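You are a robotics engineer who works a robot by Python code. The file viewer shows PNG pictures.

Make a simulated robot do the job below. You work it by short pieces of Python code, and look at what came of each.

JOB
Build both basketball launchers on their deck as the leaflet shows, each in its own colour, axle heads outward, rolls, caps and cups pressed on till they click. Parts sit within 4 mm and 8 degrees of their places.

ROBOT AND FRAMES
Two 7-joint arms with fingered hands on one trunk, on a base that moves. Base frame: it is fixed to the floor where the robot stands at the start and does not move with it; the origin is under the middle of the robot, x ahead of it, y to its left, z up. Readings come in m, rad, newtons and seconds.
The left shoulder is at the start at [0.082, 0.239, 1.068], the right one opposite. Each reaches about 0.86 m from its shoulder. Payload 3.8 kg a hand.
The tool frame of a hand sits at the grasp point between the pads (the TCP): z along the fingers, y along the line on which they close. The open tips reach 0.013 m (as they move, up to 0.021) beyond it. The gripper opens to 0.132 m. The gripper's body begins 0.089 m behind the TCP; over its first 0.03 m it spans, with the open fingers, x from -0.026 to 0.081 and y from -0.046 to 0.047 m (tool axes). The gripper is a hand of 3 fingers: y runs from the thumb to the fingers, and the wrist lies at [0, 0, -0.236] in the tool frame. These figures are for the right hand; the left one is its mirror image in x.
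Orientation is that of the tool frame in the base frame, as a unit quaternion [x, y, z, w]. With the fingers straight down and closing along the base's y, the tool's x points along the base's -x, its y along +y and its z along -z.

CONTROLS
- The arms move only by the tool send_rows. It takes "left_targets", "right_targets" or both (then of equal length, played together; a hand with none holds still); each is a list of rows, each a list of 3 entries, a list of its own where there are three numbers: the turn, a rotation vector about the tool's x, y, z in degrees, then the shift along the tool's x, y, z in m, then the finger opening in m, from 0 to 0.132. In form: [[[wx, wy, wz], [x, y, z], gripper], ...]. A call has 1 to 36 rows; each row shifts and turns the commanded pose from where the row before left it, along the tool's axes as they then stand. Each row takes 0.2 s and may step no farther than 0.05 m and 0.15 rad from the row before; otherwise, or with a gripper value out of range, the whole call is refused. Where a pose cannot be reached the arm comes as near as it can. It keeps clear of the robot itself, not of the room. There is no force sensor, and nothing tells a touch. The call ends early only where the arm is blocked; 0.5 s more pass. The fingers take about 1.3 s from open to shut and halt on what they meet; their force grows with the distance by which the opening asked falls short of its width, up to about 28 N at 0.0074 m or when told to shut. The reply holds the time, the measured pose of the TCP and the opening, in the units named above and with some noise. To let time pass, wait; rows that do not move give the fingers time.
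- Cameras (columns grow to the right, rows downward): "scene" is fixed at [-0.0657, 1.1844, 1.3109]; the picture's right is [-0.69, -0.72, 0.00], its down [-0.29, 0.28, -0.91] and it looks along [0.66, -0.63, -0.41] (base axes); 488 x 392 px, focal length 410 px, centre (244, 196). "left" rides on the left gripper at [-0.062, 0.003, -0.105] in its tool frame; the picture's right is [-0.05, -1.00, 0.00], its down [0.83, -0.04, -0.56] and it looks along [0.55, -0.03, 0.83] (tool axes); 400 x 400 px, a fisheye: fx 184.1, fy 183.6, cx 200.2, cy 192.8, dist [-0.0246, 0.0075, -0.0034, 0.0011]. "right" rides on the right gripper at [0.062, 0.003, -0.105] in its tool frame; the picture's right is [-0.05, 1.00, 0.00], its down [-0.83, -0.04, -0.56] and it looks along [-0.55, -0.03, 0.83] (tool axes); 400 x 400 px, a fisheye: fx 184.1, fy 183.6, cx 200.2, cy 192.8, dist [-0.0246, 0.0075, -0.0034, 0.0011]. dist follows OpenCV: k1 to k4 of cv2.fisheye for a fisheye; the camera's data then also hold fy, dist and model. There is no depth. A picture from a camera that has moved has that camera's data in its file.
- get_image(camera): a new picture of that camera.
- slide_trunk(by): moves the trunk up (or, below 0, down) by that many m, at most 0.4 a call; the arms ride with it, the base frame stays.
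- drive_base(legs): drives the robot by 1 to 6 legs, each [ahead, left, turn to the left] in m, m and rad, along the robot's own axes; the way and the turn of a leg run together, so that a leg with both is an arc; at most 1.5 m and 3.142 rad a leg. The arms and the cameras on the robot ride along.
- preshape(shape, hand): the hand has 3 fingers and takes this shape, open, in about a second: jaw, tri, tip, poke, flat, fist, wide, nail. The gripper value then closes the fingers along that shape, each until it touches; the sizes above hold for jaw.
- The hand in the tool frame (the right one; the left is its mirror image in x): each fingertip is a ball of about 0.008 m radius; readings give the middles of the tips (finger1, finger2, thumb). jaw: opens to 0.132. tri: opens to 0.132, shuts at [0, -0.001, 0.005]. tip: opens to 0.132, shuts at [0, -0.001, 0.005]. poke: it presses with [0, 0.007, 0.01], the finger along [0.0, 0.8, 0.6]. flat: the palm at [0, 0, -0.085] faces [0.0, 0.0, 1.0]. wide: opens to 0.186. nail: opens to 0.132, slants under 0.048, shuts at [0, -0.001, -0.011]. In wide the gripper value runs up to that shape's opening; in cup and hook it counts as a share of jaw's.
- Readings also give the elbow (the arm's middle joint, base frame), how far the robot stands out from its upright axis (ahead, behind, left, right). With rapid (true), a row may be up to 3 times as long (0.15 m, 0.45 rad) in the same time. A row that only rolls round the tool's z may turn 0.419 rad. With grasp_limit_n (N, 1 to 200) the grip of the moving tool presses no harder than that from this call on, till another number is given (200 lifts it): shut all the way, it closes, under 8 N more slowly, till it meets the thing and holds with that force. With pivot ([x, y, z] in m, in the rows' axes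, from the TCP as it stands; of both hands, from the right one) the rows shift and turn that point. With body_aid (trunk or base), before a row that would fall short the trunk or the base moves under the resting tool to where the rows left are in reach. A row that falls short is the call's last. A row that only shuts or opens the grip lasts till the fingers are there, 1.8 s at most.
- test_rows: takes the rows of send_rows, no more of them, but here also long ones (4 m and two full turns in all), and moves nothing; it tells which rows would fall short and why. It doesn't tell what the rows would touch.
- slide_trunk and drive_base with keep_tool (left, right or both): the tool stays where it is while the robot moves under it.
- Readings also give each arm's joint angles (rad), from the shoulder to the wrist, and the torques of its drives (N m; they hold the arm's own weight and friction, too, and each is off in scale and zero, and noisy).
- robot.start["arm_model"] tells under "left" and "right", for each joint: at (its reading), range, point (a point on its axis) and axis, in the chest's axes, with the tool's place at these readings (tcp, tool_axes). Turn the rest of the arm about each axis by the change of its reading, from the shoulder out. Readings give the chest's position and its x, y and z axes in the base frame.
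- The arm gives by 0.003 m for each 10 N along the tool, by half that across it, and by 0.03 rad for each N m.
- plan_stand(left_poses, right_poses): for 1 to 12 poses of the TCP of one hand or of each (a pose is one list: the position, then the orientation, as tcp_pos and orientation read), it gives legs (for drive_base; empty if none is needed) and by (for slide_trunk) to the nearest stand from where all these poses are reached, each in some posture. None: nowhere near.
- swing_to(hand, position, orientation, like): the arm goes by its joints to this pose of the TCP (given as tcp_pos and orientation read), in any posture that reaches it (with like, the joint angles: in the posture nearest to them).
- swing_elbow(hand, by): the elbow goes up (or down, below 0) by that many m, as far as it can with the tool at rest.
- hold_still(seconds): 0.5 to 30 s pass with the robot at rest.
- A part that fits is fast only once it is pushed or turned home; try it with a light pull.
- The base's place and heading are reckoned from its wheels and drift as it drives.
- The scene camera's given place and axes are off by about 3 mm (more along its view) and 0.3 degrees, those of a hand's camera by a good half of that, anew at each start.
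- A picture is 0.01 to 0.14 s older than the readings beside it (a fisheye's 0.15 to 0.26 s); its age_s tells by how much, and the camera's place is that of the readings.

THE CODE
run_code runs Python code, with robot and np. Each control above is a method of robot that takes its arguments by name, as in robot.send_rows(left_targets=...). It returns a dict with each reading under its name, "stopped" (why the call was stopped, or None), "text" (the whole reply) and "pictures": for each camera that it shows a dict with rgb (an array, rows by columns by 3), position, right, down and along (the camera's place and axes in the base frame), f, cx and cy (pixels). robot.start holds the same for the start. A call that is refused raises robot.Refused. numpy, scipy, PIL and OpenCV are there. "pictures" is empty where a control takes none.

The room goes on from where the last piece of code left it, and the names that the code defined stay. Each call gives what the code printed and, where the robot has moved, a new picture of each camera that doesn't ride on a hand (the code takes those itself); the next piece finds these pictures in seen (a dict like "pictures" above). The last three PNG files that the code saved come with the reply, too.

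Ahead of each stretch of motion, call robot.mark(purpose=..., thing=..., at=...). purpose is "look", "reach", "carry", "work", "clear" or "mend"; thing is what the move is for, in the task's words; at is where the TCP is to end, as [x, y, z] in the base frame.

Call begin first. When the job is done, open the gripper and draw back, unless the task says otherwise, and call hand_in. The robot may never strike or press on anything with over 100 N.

Request:
begin()

```text
The code runs in /workdir/runs/start0.
t: 0.0
left_tcp_pos: [0.3006, 0.436, 1.0627]
left_orientation: [0.0, 1.0, 0.0, 0.0]
left_grip_width: 0.1317
left_shape: jaw
left_fingertips: [[-0.012, 0.0741, 0.0057], [0.0117, 0.0747, 0.0052], [0.0001, -0.075, 0.0038]]
left_joint angles: [1.215, 2.552, -0.621, 2.046, -0.766, 1.532, -1.414]
left_joint torques: [1.67, 6.81, 4.16, -4.0, 0.03, 0.0, -0.02]
left_elbow: [0.0049, 0.4638, 1.2891]
right_tcp_pos: [0.4327, 0.0716, 1.0619]
right_orientation: [0.0, 1.0, 0.0, 0.0]
right_grip_width: 0.132
right_shape: jaw
right_fingertips: [[0.0124, 0.0749, 0.0051], [-0.0119, 0.0739, 0.0045], [-0.0002, -0.0757, 0.0037]]
right_joint angles: [2.241, 0.452, -0.909, 1.428, 1.744, -2.011, -0.021]
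right_joint torques: [16.21, 5.01, 5.16, -0.37, 0.13, -0.12, -0.09]
right_elbow: [0.3997, -0.1954, 1.1671]
trunk travel left (down, up): [-0.375, 0.107]
robot x, y, heading: [-0.0004, -0.0036, -0.006]
stands out: [0.486, 0.28, 0.534, 0.3]
chest position: [0.0414, 0.0012, 1.0749]
chest axes: [[0.8929, 0.0, -0.4503], [0.0, 1.0, 0.0], [0.4503, 0.0, 0.8929]]
at 0 s; pictures: scene
```

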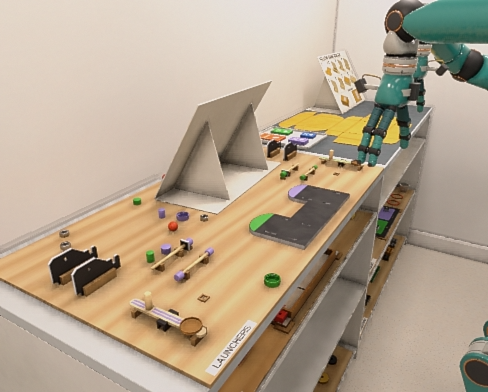

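```python
import numpy as np, cv2
from PIL import Image
print(robot.start.keys())
print(robot.start['text'] if 'text' in robot.start else '')
print(robot.start['arm_model'])
def save(p,name,scale=2):
    im=Image.fromarray(p['rgb'])
    im=im.resize((im.width*scale,im.height*scale),Image.LANCZOS)
    im.save(name)
P={}
for c in ['scene','left','right']:
    r=robot.get_image(camera=c)
    p=r['pictures'][c]
    P[c]=p
    print(c,{k:v for k,v in p.items() if k!='rgb'})
    save(p,f'{c}0.png',3 if c=='scene' else 2)
```

```text
dict_keys(['stopped', 'text', 't', 'left_tcp_pos', 'left_orientation', 'left_grip_width', 'left_shape', 'left_fingertips', 'left_joint angles', 'left_joint torques', 'left_elbow', 'right_tcp_pos', 'right_orientation', 'right_grip_width', 'right_shape', 'right_fingertips', 'right_joint angles', 'right_joint torques', 'right_elbow', 'trunk travel left (down, up)', 'robot x, y, heading', 'stands out', 'chest position', 'chest axes', 'pictures', 'arm_model'])
t: 0.0
left_tcp_pos: [0.3006, 0.436, 1.0627]
left_orientation: [0.0, 1.0, 0.0, 0.0]
left_grip_width: 0.1317
left_shape: jaw
left_fingertips: [[-0.012, 0.0741, 0.0057], [0.0117, 0.0747, 0.0052], [0.0001, -0.075, 0.0038]]
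left_joint angles: [1.215, 2.552, -0.621, 2.046, -0.766, 1.532, -1.414]
left_joint torques: [1.67, 6.81, 4.16, -4.0, 0.03, 0.0, -0.02]
left_elbow: [0.0049, 0.4638, 1.2891]
right_tcp_pos: [0.4327, 0.0716, 1.0619]
right_orientation: [0.0, 1.0, 0.0, 0.0]
right_grip_width: 0.132
right_shape: jaw
right_fingertips: [[0.0124, 0.0749, 0.0051], [-0.0119, 0.0739, 0.0045], [-0.0002, -0.0757, 0.0037]]
right_joint angles: [2.241, 0.452, -0.909, 1.428, 1.744, -2.011, -0.021]
right_joint torques: [16.21, 5.01, 5.16, -0.37, 0.13, -0.12, -0.09]
right_elbow: [0.3997, -0.1954, 1.1671]
trunk travel left (down, up): [-0.375, 0.107]
robot x, y, heading: [-0.0004, -0.0036, -0.006]
stands out: [0.486, 0.28, 0.534, 0.3]
chest position: [0.0414, 0.0012, 1.0749]
chest axes: [[0.8929, 0.0, -0.4503], [0.0, 1.0, 0.0], [0.4503, 0.0, 0.8929]]
{'left': {'at': [1.2151, 2.55219, -0.62151, 2.04483, -0.76672, 1.53188, -1.41337], 'range': [[-1.15192, 2.96706], [-0.40143, 2.56563], [-2.56563, 2.56563], [0.03491, 2.51327], [-2.86234, 2.86234], [-2.00713, 2.00713], [-3.00197, 3.00197]], 'point': [[0.02, 0.1739, 0.0], [0.0391, 0.239, 0.0127], [-0.018, 0.3045, 0.0552], [-0.1303, 0.4624, 0.1746], [-0.0507, 0.4676, 0.2344], [0.1311, 0.436, 0.3174], [0.1559, 0.436, 0.2683]], 'axis': [[0.0, -0.9553, -0.2955], [0.3483, -0.277, 0.8955], [0.5905, -0.6772, -0.4391], [0.3891, 0.7155, -0.5802], [-0.8986, 0.1564, -0.4099], [0.1397, 0.9877, 0.0704], [-0.4505, 0.0001, 0.8928]], 'slides': [False, False, False, False, False, False, False], 'tcp': [0.2376, 0.436, 0.1064], 'tool_axes': [[-0.8928, -0.0002, -0.4505], [-0.0002, 1.0, -0.0002], [0.4505, -0.0001, -0.8928]]}, 'right': {'at': [2.24118, 0.45256, -0.90844, 1.42681, 1.74306, -2.0101, -0.02182], 'range': [[-1.15192, 2.96706], [-0.40143, 2.56563], [-2.56563, 2.56563], [0.03491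, 2.51327], [-2.86234, 2.86234], [-2.00713, 2.00713], [-3.00197, 3.00197]], 'point': [[0.02, -0.1739, 0.0], [0.036, -0.2331, 0.0316], [0.1109, -0.2296, 0.0927], [0.2772, -0.1946, 0.2441], [0.2845, -0.1112, 0.2983], [0.2493, 0.0719, 0.377], [0.2741, 0.0719, 0.3279]], 'axis': [[0.0, -0.9553, 0.2955], [0.6213, -0.2316, -0.7486], [0.7745, 0.0362, 0.6315], [-0.5632, -0.4152, 0.7145], [-0.174, 0.9048, 0.3886], [0.8924, -0.022, 0.4507], [0.4508, 0.0001, -0.8926]], 'slides': [False, False, False, False, False, False, False], 'tcp': [0.3558, 0.0719, 0.166], 'tool_axes': [[-0.8926, 0.0002, -0.4508], [0.0001, 1.0, 0.0002], [0.4508, 0.0001, -0.8926]]}}
scene {'position': array([-0.0657,  1.1844,  1.3109]), 'right': array([-0.6936, -0.7204,  0.    ]), 'down': array([-0.2919,  0.281 , -0.9143]), 'along': array([ 0.6586, -0.6341, -0.4051]), 'f': 409.6, 'cx': 244.0, 'cy': 196.0, 'age_s': 0.049}
left {'position': array([0.363 , 0.4395, 1.1664]), 'right': array([ 5.340e-02, -9.985e-01,  8.000e-04]), 'down': array([-0.8313, -0.044 ,  0.5541]), 'along': array([-0.5533, -0.0302, -0.8324]), 'f': 184.1, 'cx': 200.2, 'cy': 192.8, 'fy': 183.6, 'dist': array([-0.0246,  0.0075, -0.0034,  0.0011]), 'model': 'fisheye', 'age_s': 0.169}
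right {'position': array([0.3722, 0.0761, 1.1681]), 'right': array([ 5.220e-02,  9.986e-01, -5.000e-04]), 'down': array([ 0.8302, -0.0431,  0.5558]), 'along': array([ 0.5551, -0.0294, -0.8313]), 'f': 184.1, 'cx': 200.2, 'cy': 192.8, 'fy': 183.6, 'dist': array([-0.0246,  0.0075, -0.0034,  0.0011]), 'model': 'fisheye', 'age_s': 0.212}
at 0 s; pictures: scene0.png, left0.png, right0.png
```

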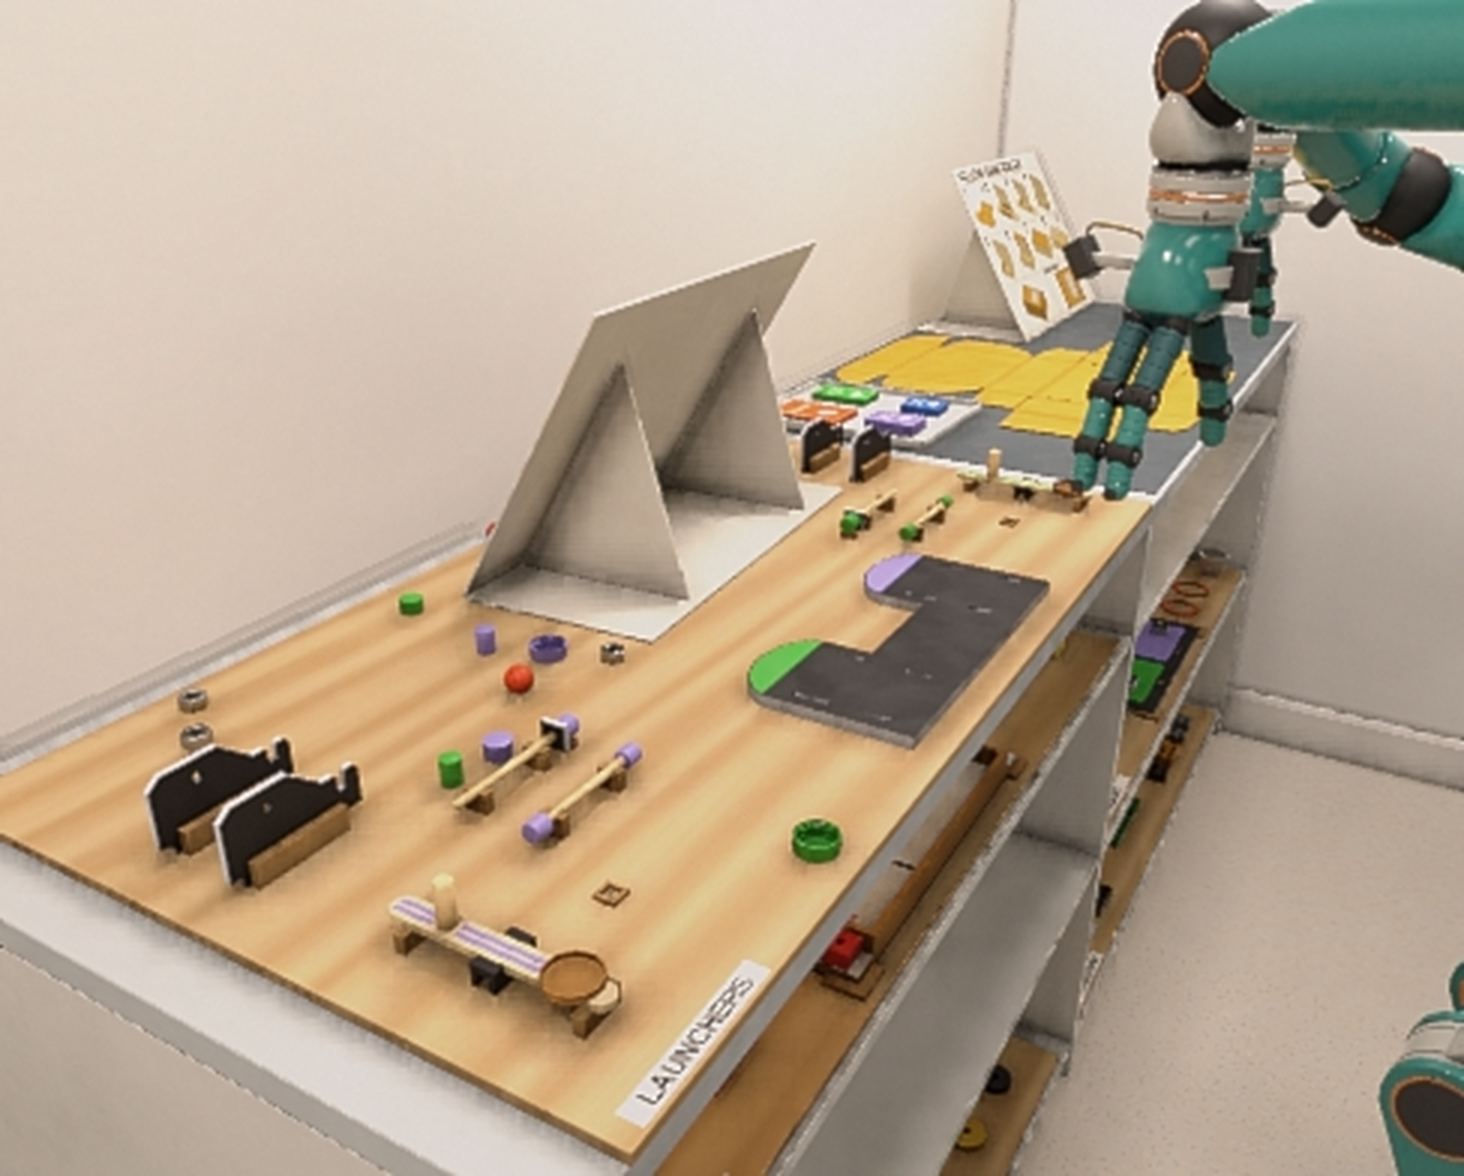

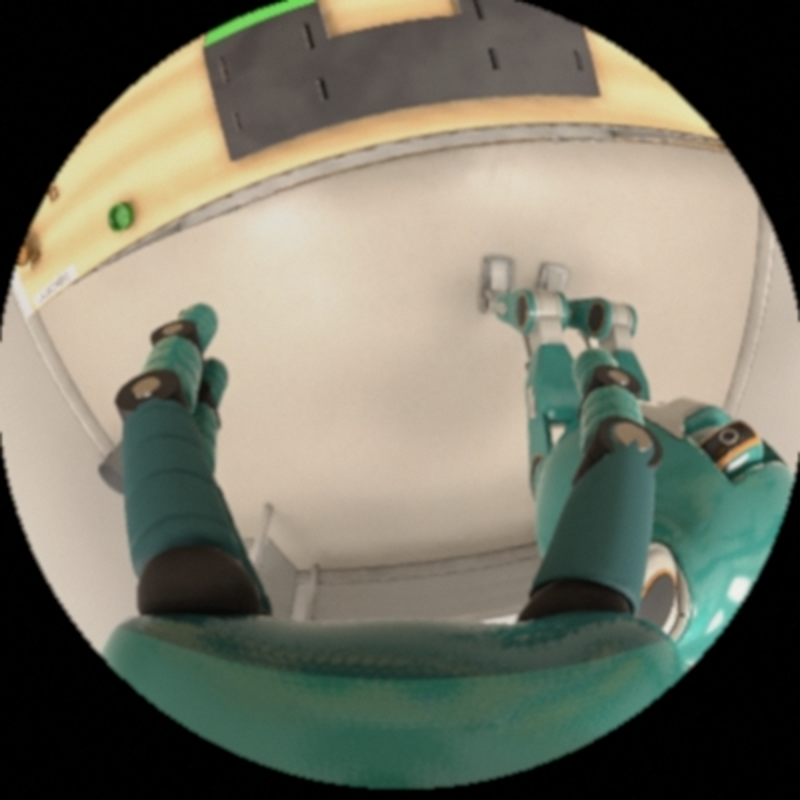

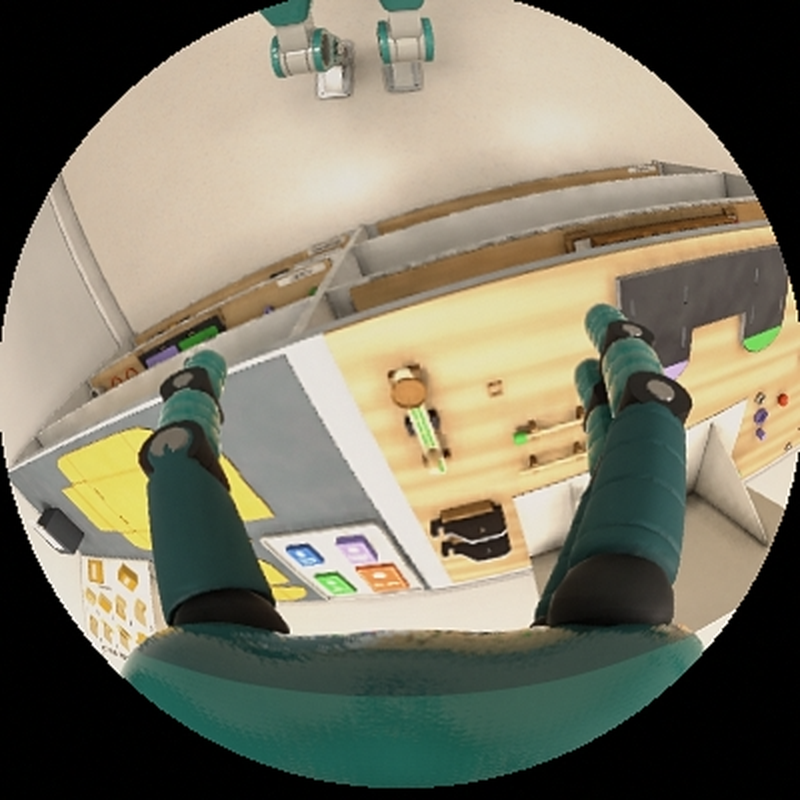

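```python
from scipy.spatial.transform import Rotation as Rot
def ray(p,u,v):
    if p.get('model')=='fisheye':
        x=(u-p['cx'])/p['f']; y=(v-p['cy'])/p['fy']
        td=np.hypot(x,y); th=td; k=p['dist']
        for _ in range(20):
            th=td/(1+k[0]*th**2+k[1]*th**4+k[2]*th**6+k[3]*th**8)
        s=np.sin(th)/max(td,1e-9)
        d=x*s*p['right']+y*s*p['down']+np.cos(th)*p['along']
    else:
        d=(u-p['cx'])/p['f']*p['right']+(v-p['cy'])/p['f']*p['down']+p['along']
    return d/np.linalg.norm(d)
def proj(p,X):
    X=np.asarray(X,float)-p['position']
    x=X@p['right'];y=X@p['down'];z=X@p['along']
    if p.get('model')=='fisheye':
        r=np.hypot(x,y); th=np.arctan2(r,z);k=p['dist']
        td=th*(1+k[0]*th**2+k[1]*th**4+k[2]*th**6+k[3]*th**8)
        s=td/np.maximum(r,1e-9)
        return np.stack([p['cx']+p['f']*x*s,p['cy']+p['fy']*y*s],-1)
    z=np.where(z>1e-3,z,1e-3)
    return np.stack([p['cx']+p['f']*x/z,p['cy']+p['f']*y/z],-1)
def onz(p,u,v,z):
    d=ray(p,u,v); return p['position']+d*(z-p['position'][2])/d[2]
def tri(obs):
    A=np.zeros((3,3));b=np.zeros(3)
    for p,u,v in obs:
        d=ray(p,u,v);M=np.eye(3)-np.outer(d,d);A+=M;b+=M@p['position']
    X=np.linalg.solve(A,b)
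    return X,[np.round(proj(p,X)-[u,v],1) for p,u,v in obs]
np.set_printoptions(precision=4,suppress=True,linewidth=150)
S=P['scene'];L=P['left'];R=P['right']
print('cup',tri([(S,817/3,838/3),(L,121/2,216/2)]))
print('deck corner L',tri([(S,914/3,738/3),(L,231/2,160/2)]))
print('deck corner R',tri([(S,1048/3,580/3),(L,598/2,95/2),(R,617/2,278/2)]))
print('ball',tri([(S,518/3,679/3),(R,783/2,399/2)]))
print('ring',tri([(S,1009/3,521/3),(R,494/2,387/2)]))
```

```text
cup (array([0.3483, 0.7119, 0.8653]), [array([0.6, 0.3]), array([-0.4, -0.4])])
deck corner L (array([0.3797, 0.5791, 0.8682]), [array([0.1, 0. ]), array([-0.1, -0.1])])
deck corner R (array([0.4633, 0.279 , 0.8683]), [array([0.7, 1.1]), array([1., 0.]), array([0.9, 1.4])])
ball (array([0.6348, 0.7326, 0.8719]), [array([0.4, 0.6]), array([0.1, 0.4])])
ring (array([0.5853, 0.1618, 0.8624]), [array([0.5, 0.4]), array([0.3, 0.9])])
at 0 s; pictures: none, as the robot has not moved
```

```python
from PIL import ImageDraw
def ortho(p,z,x0,x1,y0,y1,res=0.001,name=None,grid=0.05,O=np.zeros(2),ang=0.0):
    # image up = +x, left = +y (in frame O,ang)
    xs=np.arange(x1,x0,-res); ys=np.arange(y1,y0,-res)
    XX,YY=np.meshgrid(xs,ys,indexing='ij')
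    c,s=np.cos(ang),np.sin(ang)
    W=np.stack([O[0]+c*XX-s*YY,O[1]+s*XX+c*YY,np.full_like(XX,z)],-1)
    uv=proj(p,W).astype(np.float32)
    img=cv2.remap(p['rgb'],uv[...,0],uv[...,1],cv2.INTER_CUBIC)
    im=Image.fromarray(img)
    if grid:
        d=ImageDraw.Draw(im,'RGBA')
        for gx in np.arange(np.ceil(x0/grid)*grid,x1,grid):
            r=(x1-gx)/res; d.line([(0,r),(im.width,r)],fill=(0,0,255,60)); d.text((2,r),f'{gx:.3f}',fill=(0,0,255,255))
        for gy in np.arange(np.ceil(y0/grid)*grid,y1,grid):
            cc=(y1-gy)/res; d.line([(cc,0),(cc,im.height)],fill=(0,0,255,60)); d.text((cc+2,2),f'{gy:.3f}',fill=(0,0,255,255))
    if name: im.save(name)
    return im
# average several scene pictures
def avg(cam,n=6):
    ps=[robot.get_image(camera=cam)['pictures'][cam] for _ in range(n)]
    p=dict(ps[0]); p['rgb']=np.mean([q['rgb'].astype(float) for q in ps],0).round().astype(np.uint8)
    for k in ['position','right','down','along']:
        p[k]=np.mean([q[k] for q in ps],0)
    return p
S0=avg('scene',10); R0=avg('right'); L0=avg('left')
ortho(S0,0.862,0.2,1.0,-0.15,1.1,name='o1.png')
ortho(R0,0.862,0.2,1.0,-0.15,1.1,name='o2.png')
def crop(p,u0,v0,u1,v1,name,scale=6):
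    im=Image.fromarray(p['rgb'][v0:v1,u0:u1]).resize(((u1-u0)*scale,(v1-v0)*scale),Image.BICUBIC)
    im.save(name)
crop(S0,30,180,300,360,'c1.png',6)
```

```text
at 0 s; pictures: o1.png, o2.png, c1.png
```

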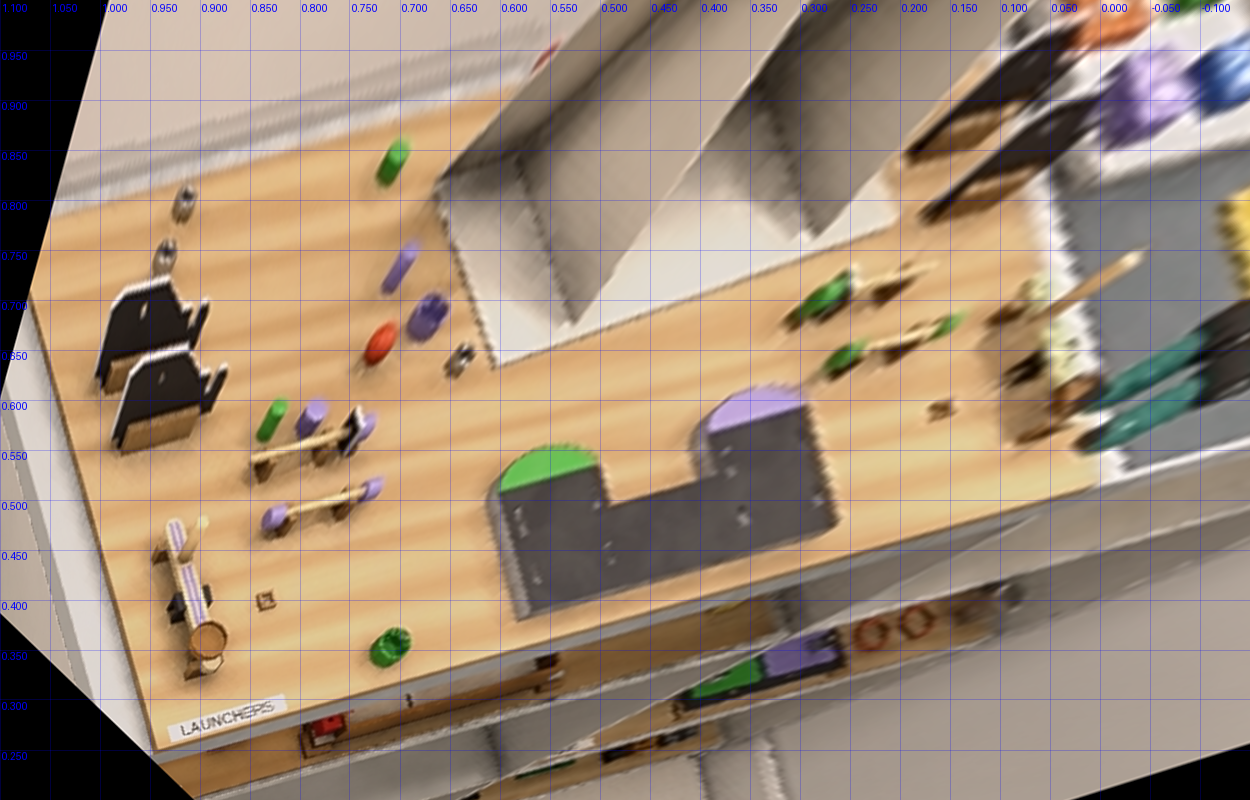

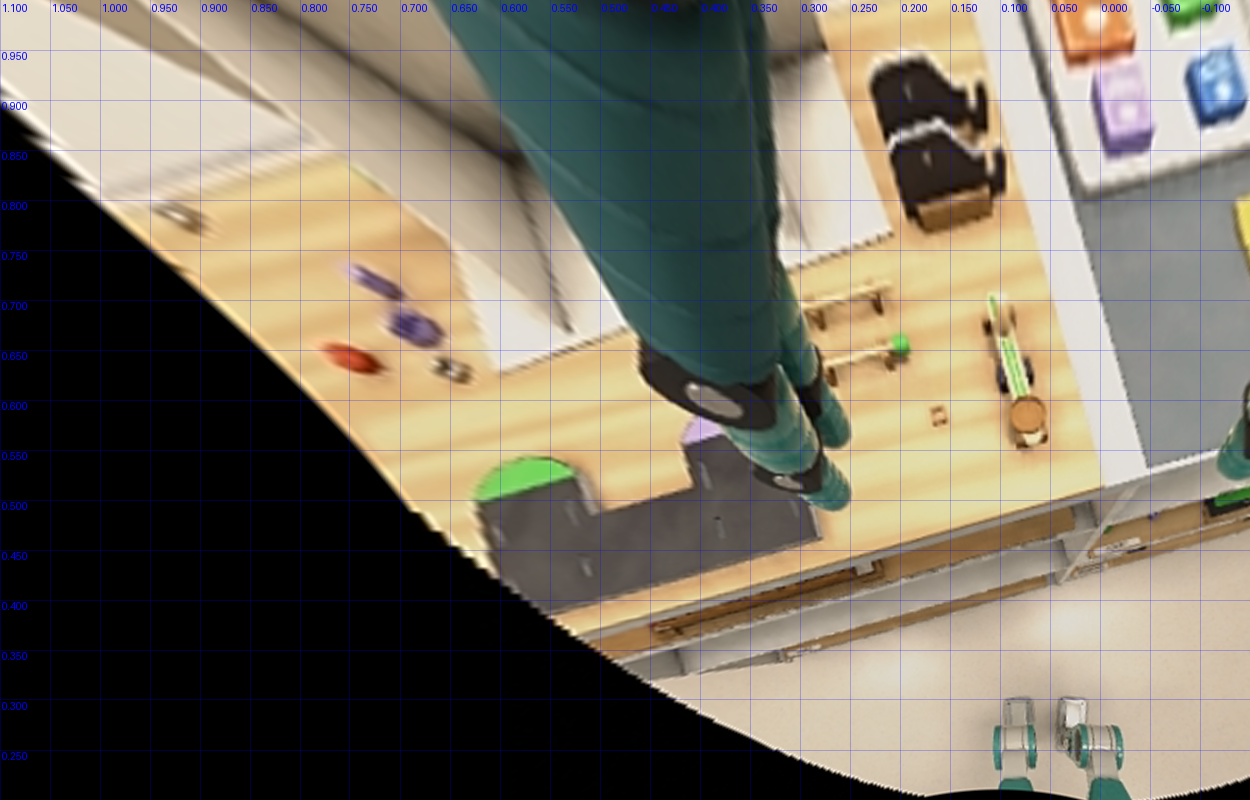

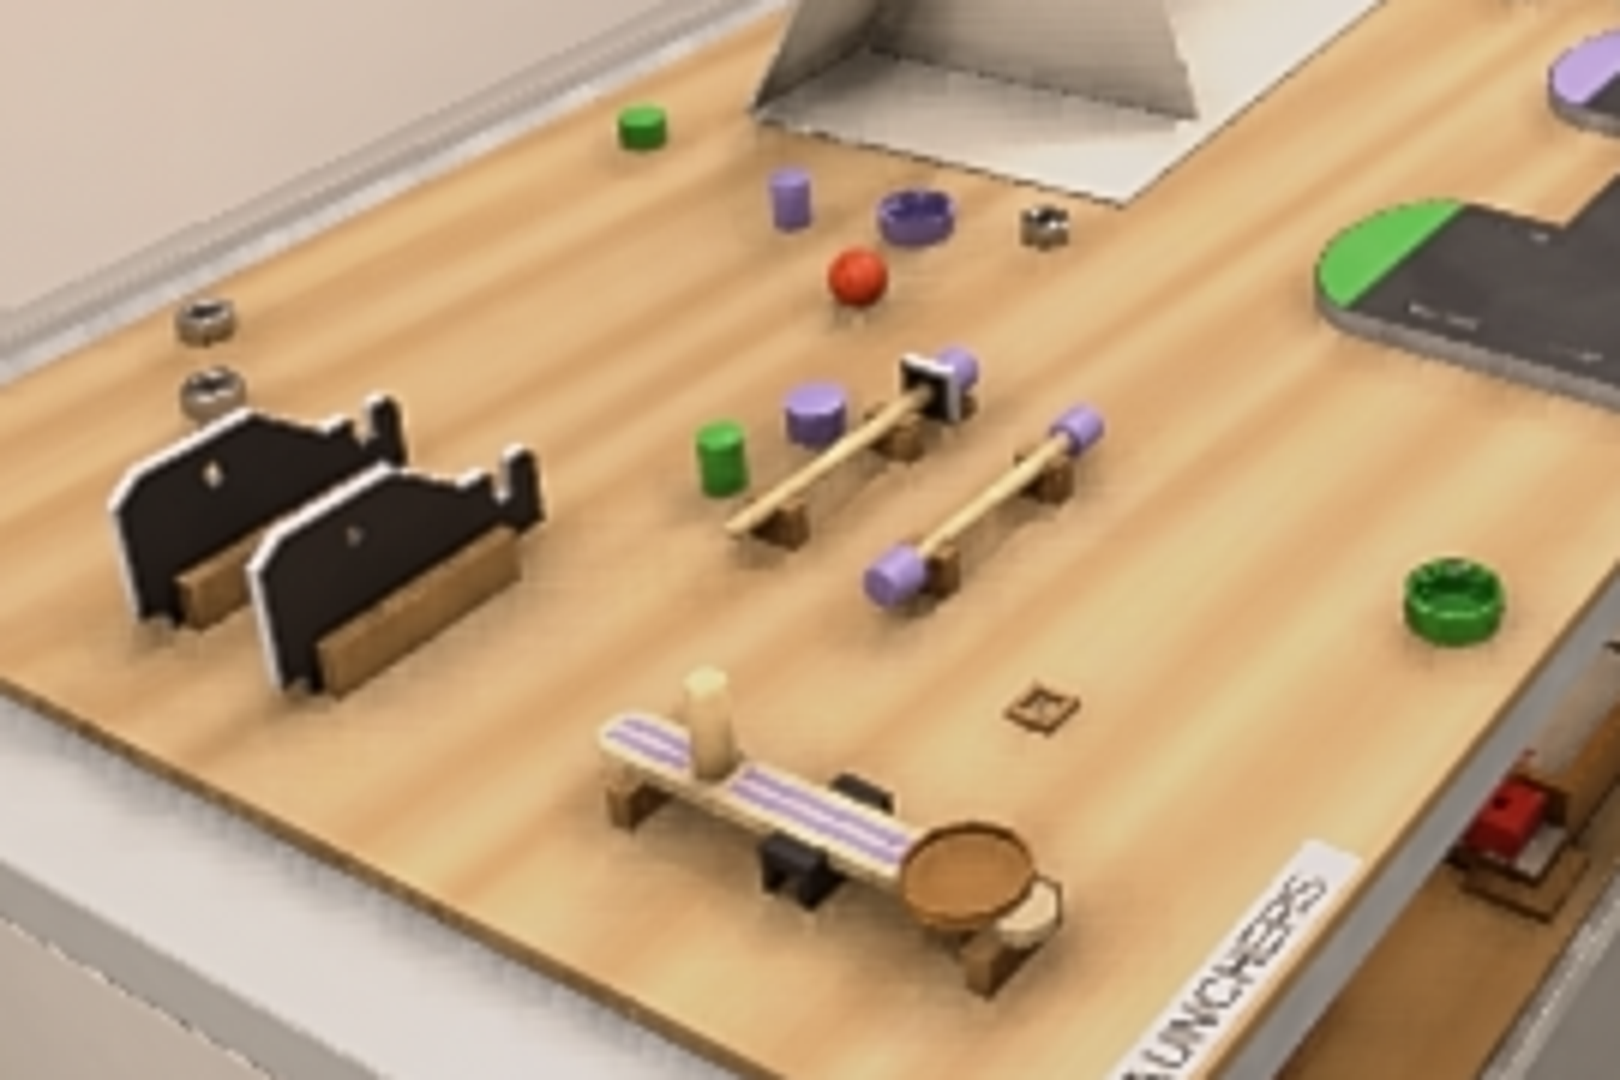

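```python
A=onz(S0,*proj(S0,[0.25,0.945,0.862]),0.86)
ANG=np.radians(15.5)
ex=np.array([np.cos(ANG),np.sin(ANG),0]);ey=np.array([-np.sin(ANG),np.cos(ANG),0]);ez=np.array([0,0,1.])
def toT(X): X=np.asarray(X); return np.array([X@ex,X@ey,X[2]])
def frT(T): return T[0]*ex+T[1]*ey+T[2]*ez
for n,(u,v) in dict(bl=(467,598),fl=(653,639),fr=(840,488),tabFL=(630,1160),tabFR=(1150,502),tabBL=(0,780)).items():
    print(n,toT(onz(S0,u/3,v/3,0.862)))
bl=toT(onz(S0,467/3,598/3,0.862)); fr=toT(onz(S0,840/3,488/3,0.862))
def ony(p,u,v,yt):
    d=ray(p,u,v);t=(yt-p['position']@ey)/(d@ey);return p['position']+t*d
def onx(p,u,v,xt):
    d=ray(p,u,v);t=(xt-p['position']@ex)/(d@ex);return p['position']+t*d
print(toT(ony(S0,596/3,318/3,bl[1])),toT(ony(S0,815/3,243/3,fr[1])))
print('wall',toT(onz(S0,100/3,720/3,0.0)),toT(onz(S0,450/3,545/3,0.0)))
ortho(S0,0.862,0.42,1.1,-0.2,0.9,res=0.0008,name='o1.png',ang=ANG)
crop(S0,230,120,400,260,'c1.png',8)
crop(R0,170,150,400,310,'c2.png',6)
```

```text
bl [0.9596 0.425  0.862 ]
fl [0.772  0.4093 0.862 ]
fr [ 0.8047 -0.0087  0.862 ]
tabFL [0.4913 0.8441 0.862 ]
tabFR [ 0.499  -0.1368  0.862 ]
tabBL [1.028  0.8071 0.862 ]
[0.8039 0.425  1.1253] [ 0.8437 -0.0087  1.1224]
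wall [ 2.5603 -0.1118  0.    ] [ 2.6072 -1.239   0.    ]
at 0 s; pictures: o1.png, c1.png, c2.png
```

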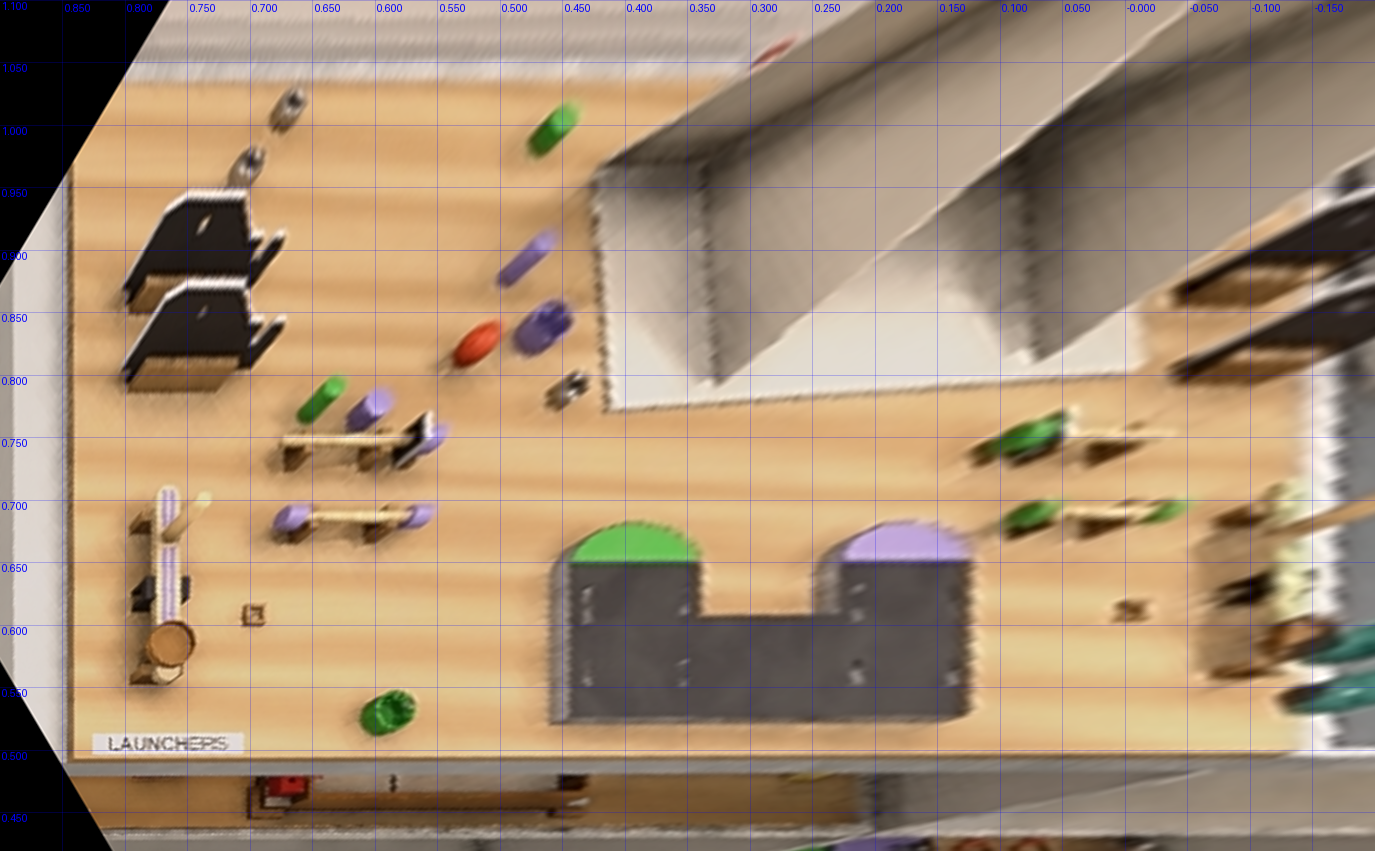

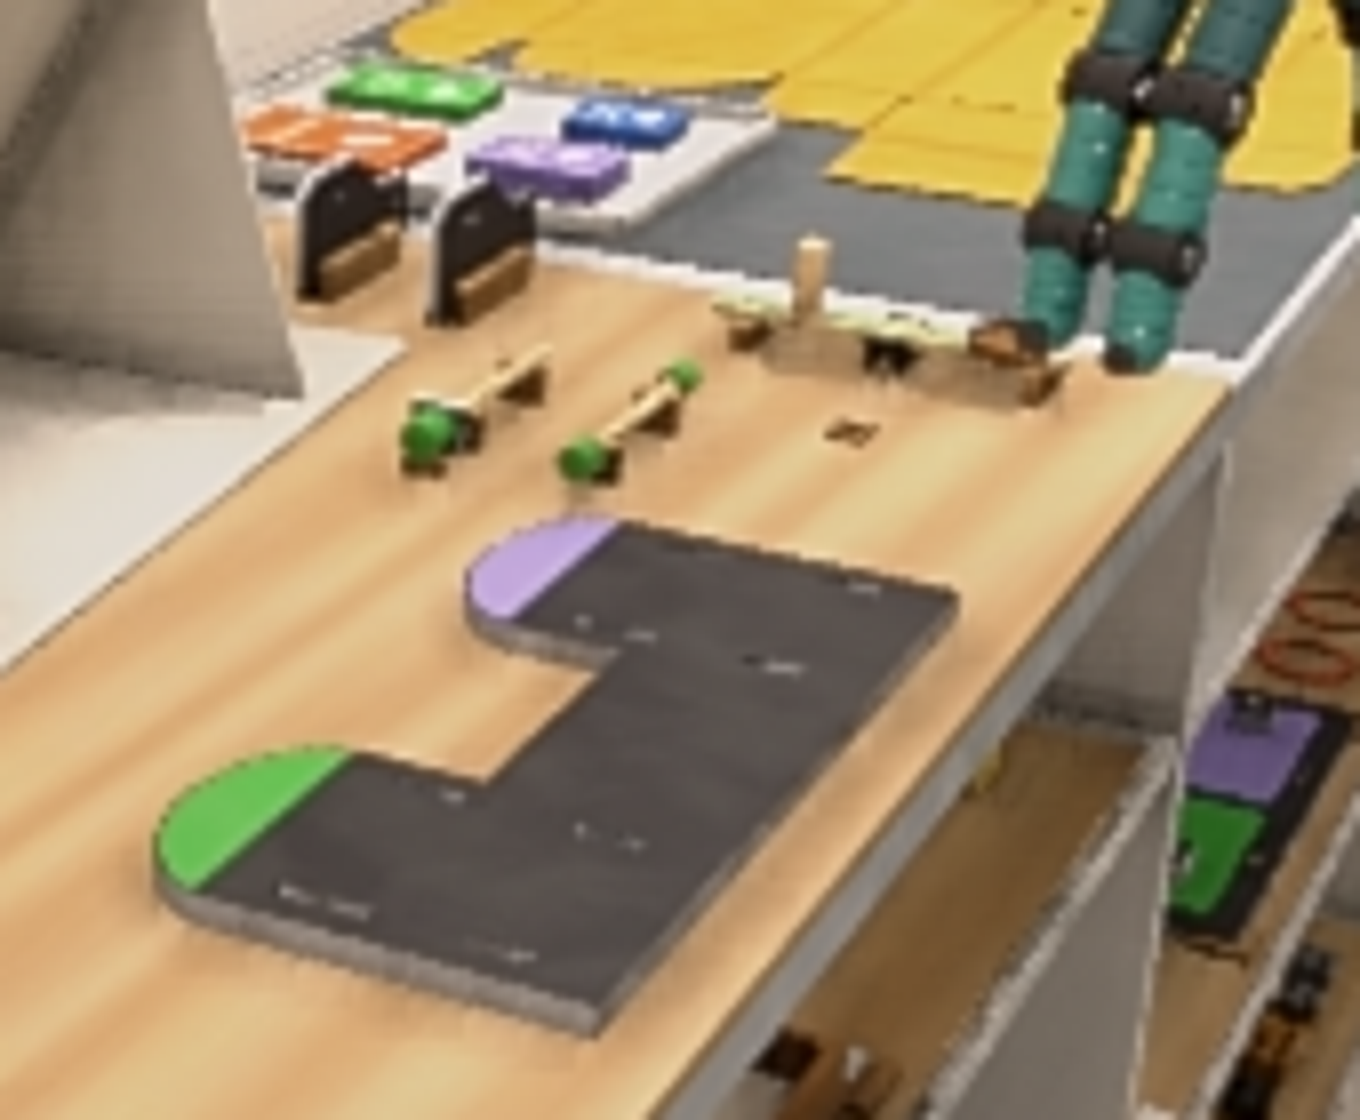

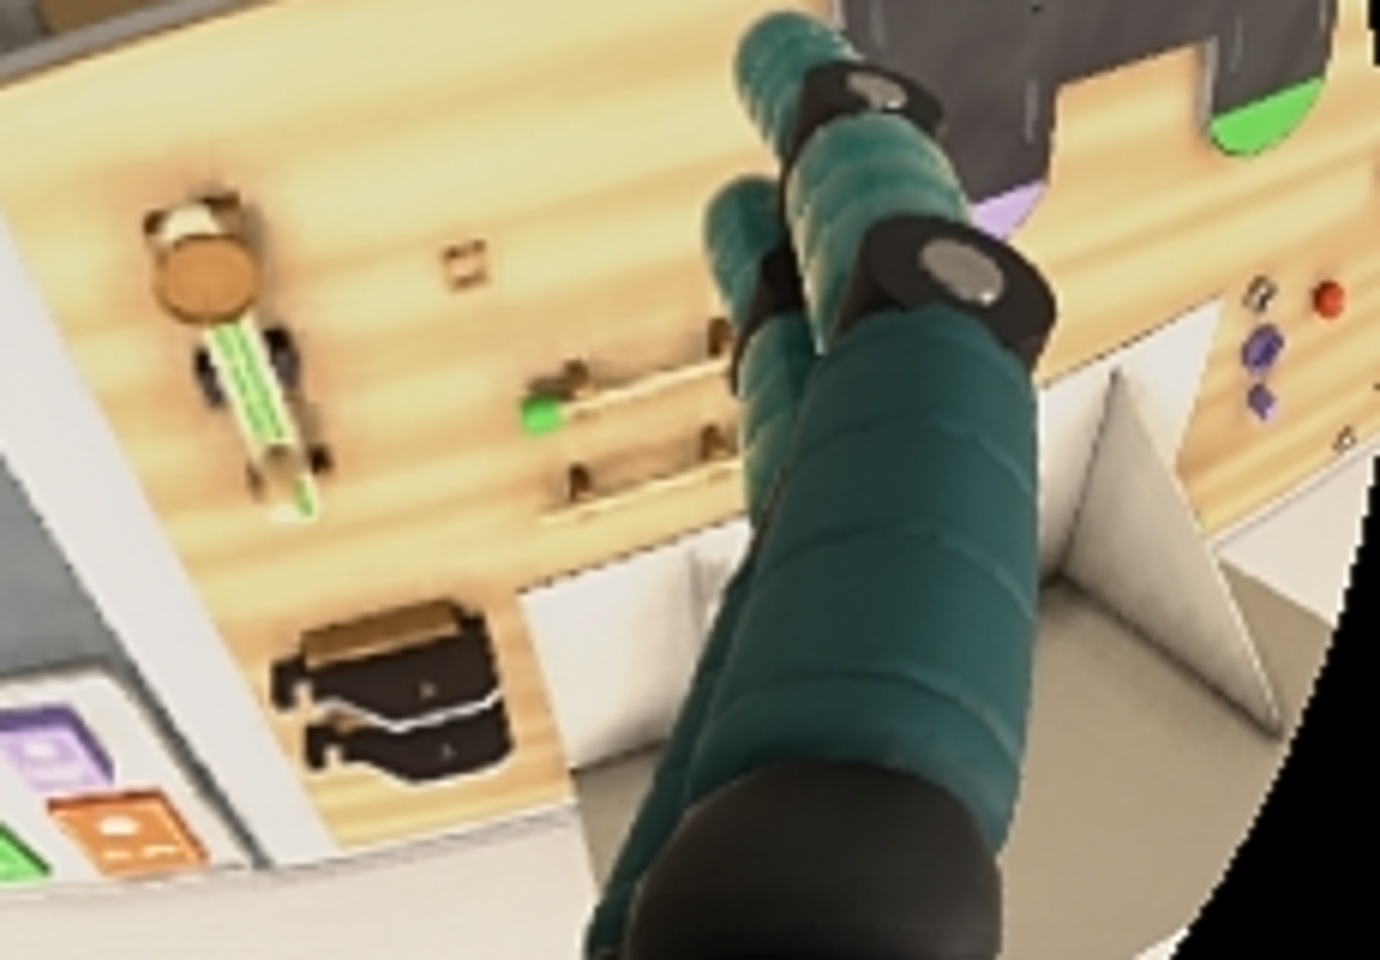

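```python
print('feet',onz(L0,497/2,257/2,0.02),onz(L0,553/2,265/2,0.02),onz(R0,335/2,97/2,0.02),onz(R0,403/2,92/2,0.02))
print('knee',tri([(L0,545/2,292/2),(R0,405/2,62/2)]),tri([(L0,612/2,303/2),(R0,300/2,72/2)]))
RT=np.stack([ex,ey,ez],1)
def Rz(a): return Rot.from_euler('z',a,degrees=True).as_matrix()
def Ry(a): return Rot.from_euler('y',a,degrees=True).as_matrix()
def Rx(a): return Rot.from_euler('x',a,degrees=True).as_matrix()
D0=np.diag([-1.,1,-1])
def quat(Rm): return Rot.from_matrix(Rm).as_quat().tolist()
for tcp,tilt in [((1.03,0.25,1.10),20),((1.0,0.25,1.12),20),((1.05,0.3,1.08),30)]:
    Rm=RT@Ry(-tilt)@D0
    r=robot.plan_stand(left_poses=[list(frT(tcp))+quat(Rm)])
    print(r['text'])
import inspect
print([m for m in dir(robot) if not m.startswith('_')])
```

```text
feet [0.1147 0.1144 0.02  ] [ 0.1142 -0.0868  0.02  ] [ 0.1114 -0.1025  0.02  ] [0.1146 0.0965 0.02  ]
knee (array([0.1317, 0.0971, 0.4065]), [array([-0. , -0.1]), array([-0. , -0.1])]) (array([ 0.1185, -0.1168,  0.3746]), [array([-0. ,  0.2]), array([0. , 0.2])])
legs: [[0.15, 0.225, 0.0], [0.0, 0.0, -1.047]]
by: 0.1
legs: [[0.15, 0.225, 0.0], [0.0, 0.0, -1.047]]
by: 0.1
legs: [[0.15, 0.225, 0.0], [0.0, 0.0, -1.047]]
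by: 0.1
['Refused', 'start']
at 0 s; pictures: scene
```

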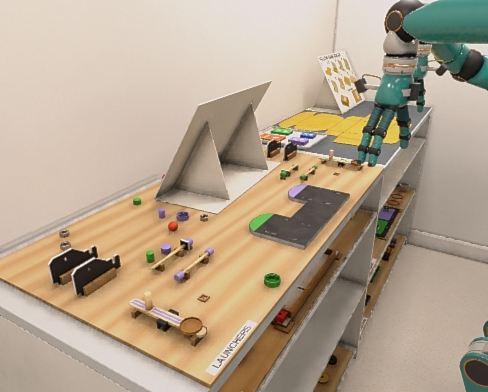

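```python
from scipy.optimize import least_squares
from scipy.spatial.transform import Slerp
AM=robot.start['arm_model']
def rv(a,t):
    a=np.asarray(a,float);a=a/np.linalg.norm(a)
    K=np.array([[0,-a[2],a[1]],[a[2],0,-a[0]],[-a[1],a[0],0]])
    return np.eye(3)+np.sin(t)*K+(1-np.cos(t))*K@K
def fk(h,q,full=False):
    m=AM[h];Rm=np.eye(3);t=np.zeros(3);pts=[]
    for i in range(7):
        p=np.array(m['point'][i]);pts.append(Rm@p+t)
        Ri=rv(m['axis'][i],q[i]-m['at'][i])
        t=t+Rm@(p-Ri@p);Rm=Rm@Ri
    P_=Rm@np.array(m['tcp'])+t;R_=Rm@np.array(m['tool_axes']).T
    return (P_,R_,pts) if full else (P_,R_)
ST=robot.start
CH0=np.array([0.0418,0.0,1.0749]);CR0=np.array(ST['chest axes']).T
def chest(standT):
    x,y,hd=standT
    Rb=RT@Rz(hd); return frT([x,y,0])+Rb@CH0, Rb@CR0
def ik(h,P_,R_,ch,q0,w=0.002):
    cp,cr=ch;Pc=cr.T@(P_-cp);Rc=cr.T@R_
    rg=np.array(AM[h]['range']);q0=np.clip(q0,rg[:,0]+1e-3,rg[:,1]-1e-3)
    def f(q):
        p,r=fk(h,q)
        return np.r_[(p-Pc),0.2*Rot.from_matrix(Rc.T@r).as_rotvec(),w*(q-q0)]
    s=least_squares(f,q0,bounds=(rg[:,0],rg[:,1]))
    e=f(s.x);pts=fk(h,s.x,True)[2]
    return s.x,np.linalg.norm(e[:3]),np.degrees(np.linalg.norm(e[3:6])/0.2),toT(cp+cr@pts[3])
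print(CH0+CR0@fk('left',ST['left_joint angles'])[0],CH0+CR0@fk('right',ST['right_joint angles'])[0])
ch=chest((0.24,0.08,-15.5))
for tcp,tilt in [((0.93,0.23,1.10),0),((0.97,0.23,1.10),10),((0.95,0.23,1.07),0),((0.85,0.26,1.2),10)]:
    print(tcp,tilt,ik('left',frT(tcp),RT@Ry(-tilt)@D0,ch,np.array(ST['left_joint angles'])))
```

```text
[0.3017 0.4355 1.0627] [0.4337 0.0718 1.0626]
(0.93, 0.23, 1.1) 0 (array([ 2.3027,  1.036 , -1.2678,  0.7443, -1.5056,  2.0071, -1.0507]), np.float64(0.00010820119645035418), np.float64(0.03636702371096268), array([0.6819, 0.3381, 1.2086]))
(0.97, 0.23, 1.1) 10 (array([ 2.268 ,  1.0407, -1.1951,  0.7711, -1.6431,  1.8723, -1.069 ]), np.float64(0.00010026846022201007), np.float64(0.033223877685237456), array([0.684 , 0.3412, 1.2016]))
(0.95, 0.23, 1.07) 0 (array([ 2.2418,  0.9872, -1.2278,  0.6578, -1.5688,  1.9637, -1.1122]), np.float64(0.00013236545866706896), np.float64(0.04234115202805566), array([0.6903, 0.3252, 1.1921]))
(0.85, 0.26, 1.2) 10 (array([-0.4033,  2.5656,  1.4574,  0.9593, -1.2525,  1.9597, -0.9526]), np.float64(0.0018606772278903117), np.float64(0.5715765499296963), array([0.5941, 0.396 , 1.268 ]))
at 0 s; pictures: none, as the robot has not moved
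```

```python
from scipy.interpolate import PchipInterpolator, CubicSpline
LAST={}
def rd(r):
    LAST.update({k:v for k,v in r.items() if k not in('pictures','text')}); return r
def meas(n=4):
    rs=[robot.get_image(camera='scene') for _ in range(n)]
    return rs
r=robot.get_image(camera='scene'); print(r['text'])
robot.mark(purpose='look',thing='leaflet',at=[0.511,0.577,1.063])
r=rd(robot.drive_base(legs=[[0.210,0.143,0.0]]))
print(r['text'])
```

```text
taken
t: 6.3
left_tcp_pos: [0.4897, 0.5655, 1.0628]
left_orientation: [-0.001, 1.0, 0.0, 0.0]
left_grip_width: 0.1317
left_shape: jaw
left_fingertips: [[-0.012, 0.0741, 0.0057], [0.0117, 0.0747, 0.0052], [0.0001, -0.075, 0.0038]]
left_joint angles: [1.215, 2.552, -0.621, 2.046, -0.766, 1.532, -1.414]
left_joint torques: [1.47, 6.85, 4.37, -3.81, 0.06, -0.04, -0.02]
left_elbow: [0.1924, 0.5898, 1.289]
right_tcp_pos: [0.6225, 0.2009, 1.0618]
right_orientation: [-0.001, 1.0, 0.0, 0.0]
right_grip_width: 0.132
right_shape: jaw
right_fingertips: [[0.0124, 0.0749, 0.0051], [-0.0119, 0.0739, 0.0045], [-0.0002, -0.0757, 0.0037]]
right_joint angles: [2.241, 0.452, -0.909, 1.428, 1.744, -2.011, -0.021]
right_joint torques: [16.07, 4.97, 4.62, -0.62, 0.08, -0.05, -0.03]
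right_elbow: [0.5884, -0.0643, 1.1667]
trunk travel left (down, up): [-0.375, 0.107]
robot x, y, heading: [0.1892, 0.1263, 0.008]
stands out: [0.486, 0.28, 0.534, 0.3]
chest position: [0.23, 0.1295, 1.0743]
chest axes: [[0.8929, 0.0019, -0.4503], [-0.0021, 1.0, 0.0], [0.4503, 0.001, 0.8929]]
stopped in leg 1: the robot was blocked (the scanner: something stands in the base's way); the commanded pose is now the measured one
at 6 s; pictures: scene
```

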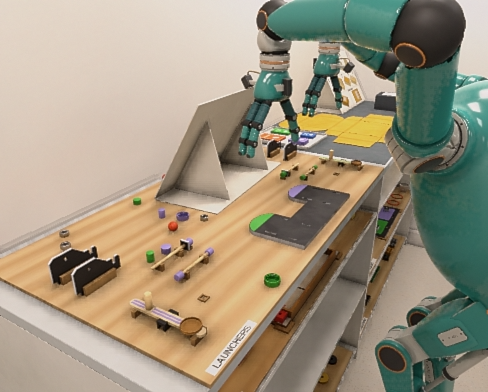

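```python
r=robot.get_image(camera='left'); print(r.keys())
S1=avg('scene',6);L1=avg('left');R1=avg('right')
save(L1,'l.png');save(R1,'r.png')
CMD={}
def sync(h):
    CMD[h]=[np.array(LAST[h+'_tcp_pos']),Rot.from_quat(LAST[h+'_orientation']).as_matrix(),min(0.132,LAST[h+'_grip_width'])]
sync('left');sync('right')
def plan(h,wps,v=0.04,w=0.13,n=None,start=None,ease=True):
    # wps: list of (pos_base,R_base,grip); smooth path through them
    p0,R0_,g0=start or CMD[h]
    Ps=[p0];Rs=[R0_];Gs=[g0]
    for p,r_,g in wps:
        Ps.append(Ps[-1] if p is None else np.array(p,float));Rs.append(Rs[-1] if r_ is None else r_);Gs.append(Gs[-1] if g is None else g)
    Ps=np.array(Ps);RR=Rot.from_matrix(np.array(Rs))
    seg=[max(np.linalg.norm(Ps[i+1]-Ps[i])/v,(RR[i].inv()*RR[i+1]).magnitude()/w,abs(Gs[i+1]-Gs[i])/0.03,0.05) for i in range(len(Ps)-1)]
    s=np.r_[0,np.cumsum(seg)]
    fp=PchipInterpolator(s,Ps@RT) if len(s)>2 else (lambda t:(Ps@RT)[0]+np.outer(t/s[-1],(Ps@RT)[1]-(Ps@RT)[0]))
    fr_=Slerp(s,RR)
    N=n or max(1,int(np.ceil(s[-1]+(1 if ease and s[-1]>2 else 0))))
    while True:
        if ease and N>=4:
            wt=np.ones(N);wt[0]=wt[-1]=0.5
        else: wt=np.ones(N)
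        t=np.clip(np.cumsum(wt)/wt.sum()*s[-1],0,s[-1])
        PP=fp(t)@RT.T;RM=fr_(t).as_matrix();GG=np.interp(t,s,Gs)
        rows=[];pp,rr=p0,R0_;ok=True
        for p,r_,g in zip(PP,RM,GG):
            d=rr.T@(p-pp);a=Rot.from_matrix(rr.T@r_).as_rotvec()
            if np.linalg.norm(d)>0.0495 or np.linalg.norm(a)>0.149: ok=False
            rows.append([np.degrees(a).tolist(),d.tolist(),float(np.clip(g,0,GMAX[h]))]);pp,rr=p,r_
        if ok: break
        N+=1
    return rows,[Ps[-1],Rs[-1],Gs[-1]]
GMAX={'left':0.132,'right':0.132}
def TP(x,y,z): return frT([x,y,z])
def ori(yaw=0,tilt=0,roll=0):
    # table frame: fingers down, yaw about vertical, then leaning so that the fingers point forward (tilt) / left (roll)
    return RT@Rx(roll)@Ry(-tilt)@Rz(yaw)@D0
def show(h):
    p=np.array(LAST[h+'_tcp_pos']);Rm=Rot.from_quat(LAST[h+'_orientation']).as_matrix()
    print(h,'T',toT(p),'err mm',np.round((toT(p)-toT(CMD[h][0]))*1000,1),'rot err',np.round(np.degrees(RT.T@Rot.from_matrix(Rm@CMD[h][1].T).as_rotvec()),2),'grip',LAST[h+'_grip_width'],'q',LAST[h+'_joint angles'],'elbow',toT(LAST[h+'_elbow']))
def go(left=None,right=None,test=False,v=0.04,w=0.13,n=None,**kw):
    W={k:x for k,x in (('left',left),('right',right)) if x}
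    pl={h:plan(h,x,v,w,n) for h,x in W.items()}
    for _ in range(3):
        N=max(len(x[0]) for x in pl.values())
        pl={h:plan(h,x,v,w,N) for h,x in W.items()}
    if test:
        r=robot.test_rows(**{h+'_targets':x[0][:36] for h,x in pl.items()});print(N,'rows:',r['text']);return r
    for i in range(0,N,36):
        r=rd(robot.send_rows(**{h+'_targets':x[0][i:i+36] for h,x in pl.items()},**kw))
        if r['stopped']: break
    for h in W: CMD[h]=pl[h][1]
    extra=r['text'].split('chest axes')[-1].split('\n')[1:]
    if r['stopped'] or extra: print('STOP',r['stopped'],extra)
    for h in W: show(h)
    if r['stopped']:
        for h in W:
            g=CMD[h][2];sync(h);CMD[h][2]=g
    return r
W=[(TP(0.74,0.33,1.175),ori(0,25),None),(TP(0.87,0.26,1.18),ori(0,25),None),(TP(0.945,0.22,1.11),ori(0,8),None)]
go(left=W,test=True)
```

```text
dict_keys(['stopped', 'text', 'taken', 'pictures'])
13 rows: left hand would fall short: row 11, 12, 13 (row 11: joint 2 at its end (1 is at the shoulder); short by 0.03 m and 0.087 rad; another posture of the arm reaches the last pose; with body_aid the robot looks for a place from which the rows are in reach)
left fingertips at the last pose, as now bent (base frame): [[0.844, 0.538, 1.106], [0.821, 0.532, 1.103], [0.872, 0.392, 1.105]]
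at 6 s; pictures: scene, l.png, r.png
```

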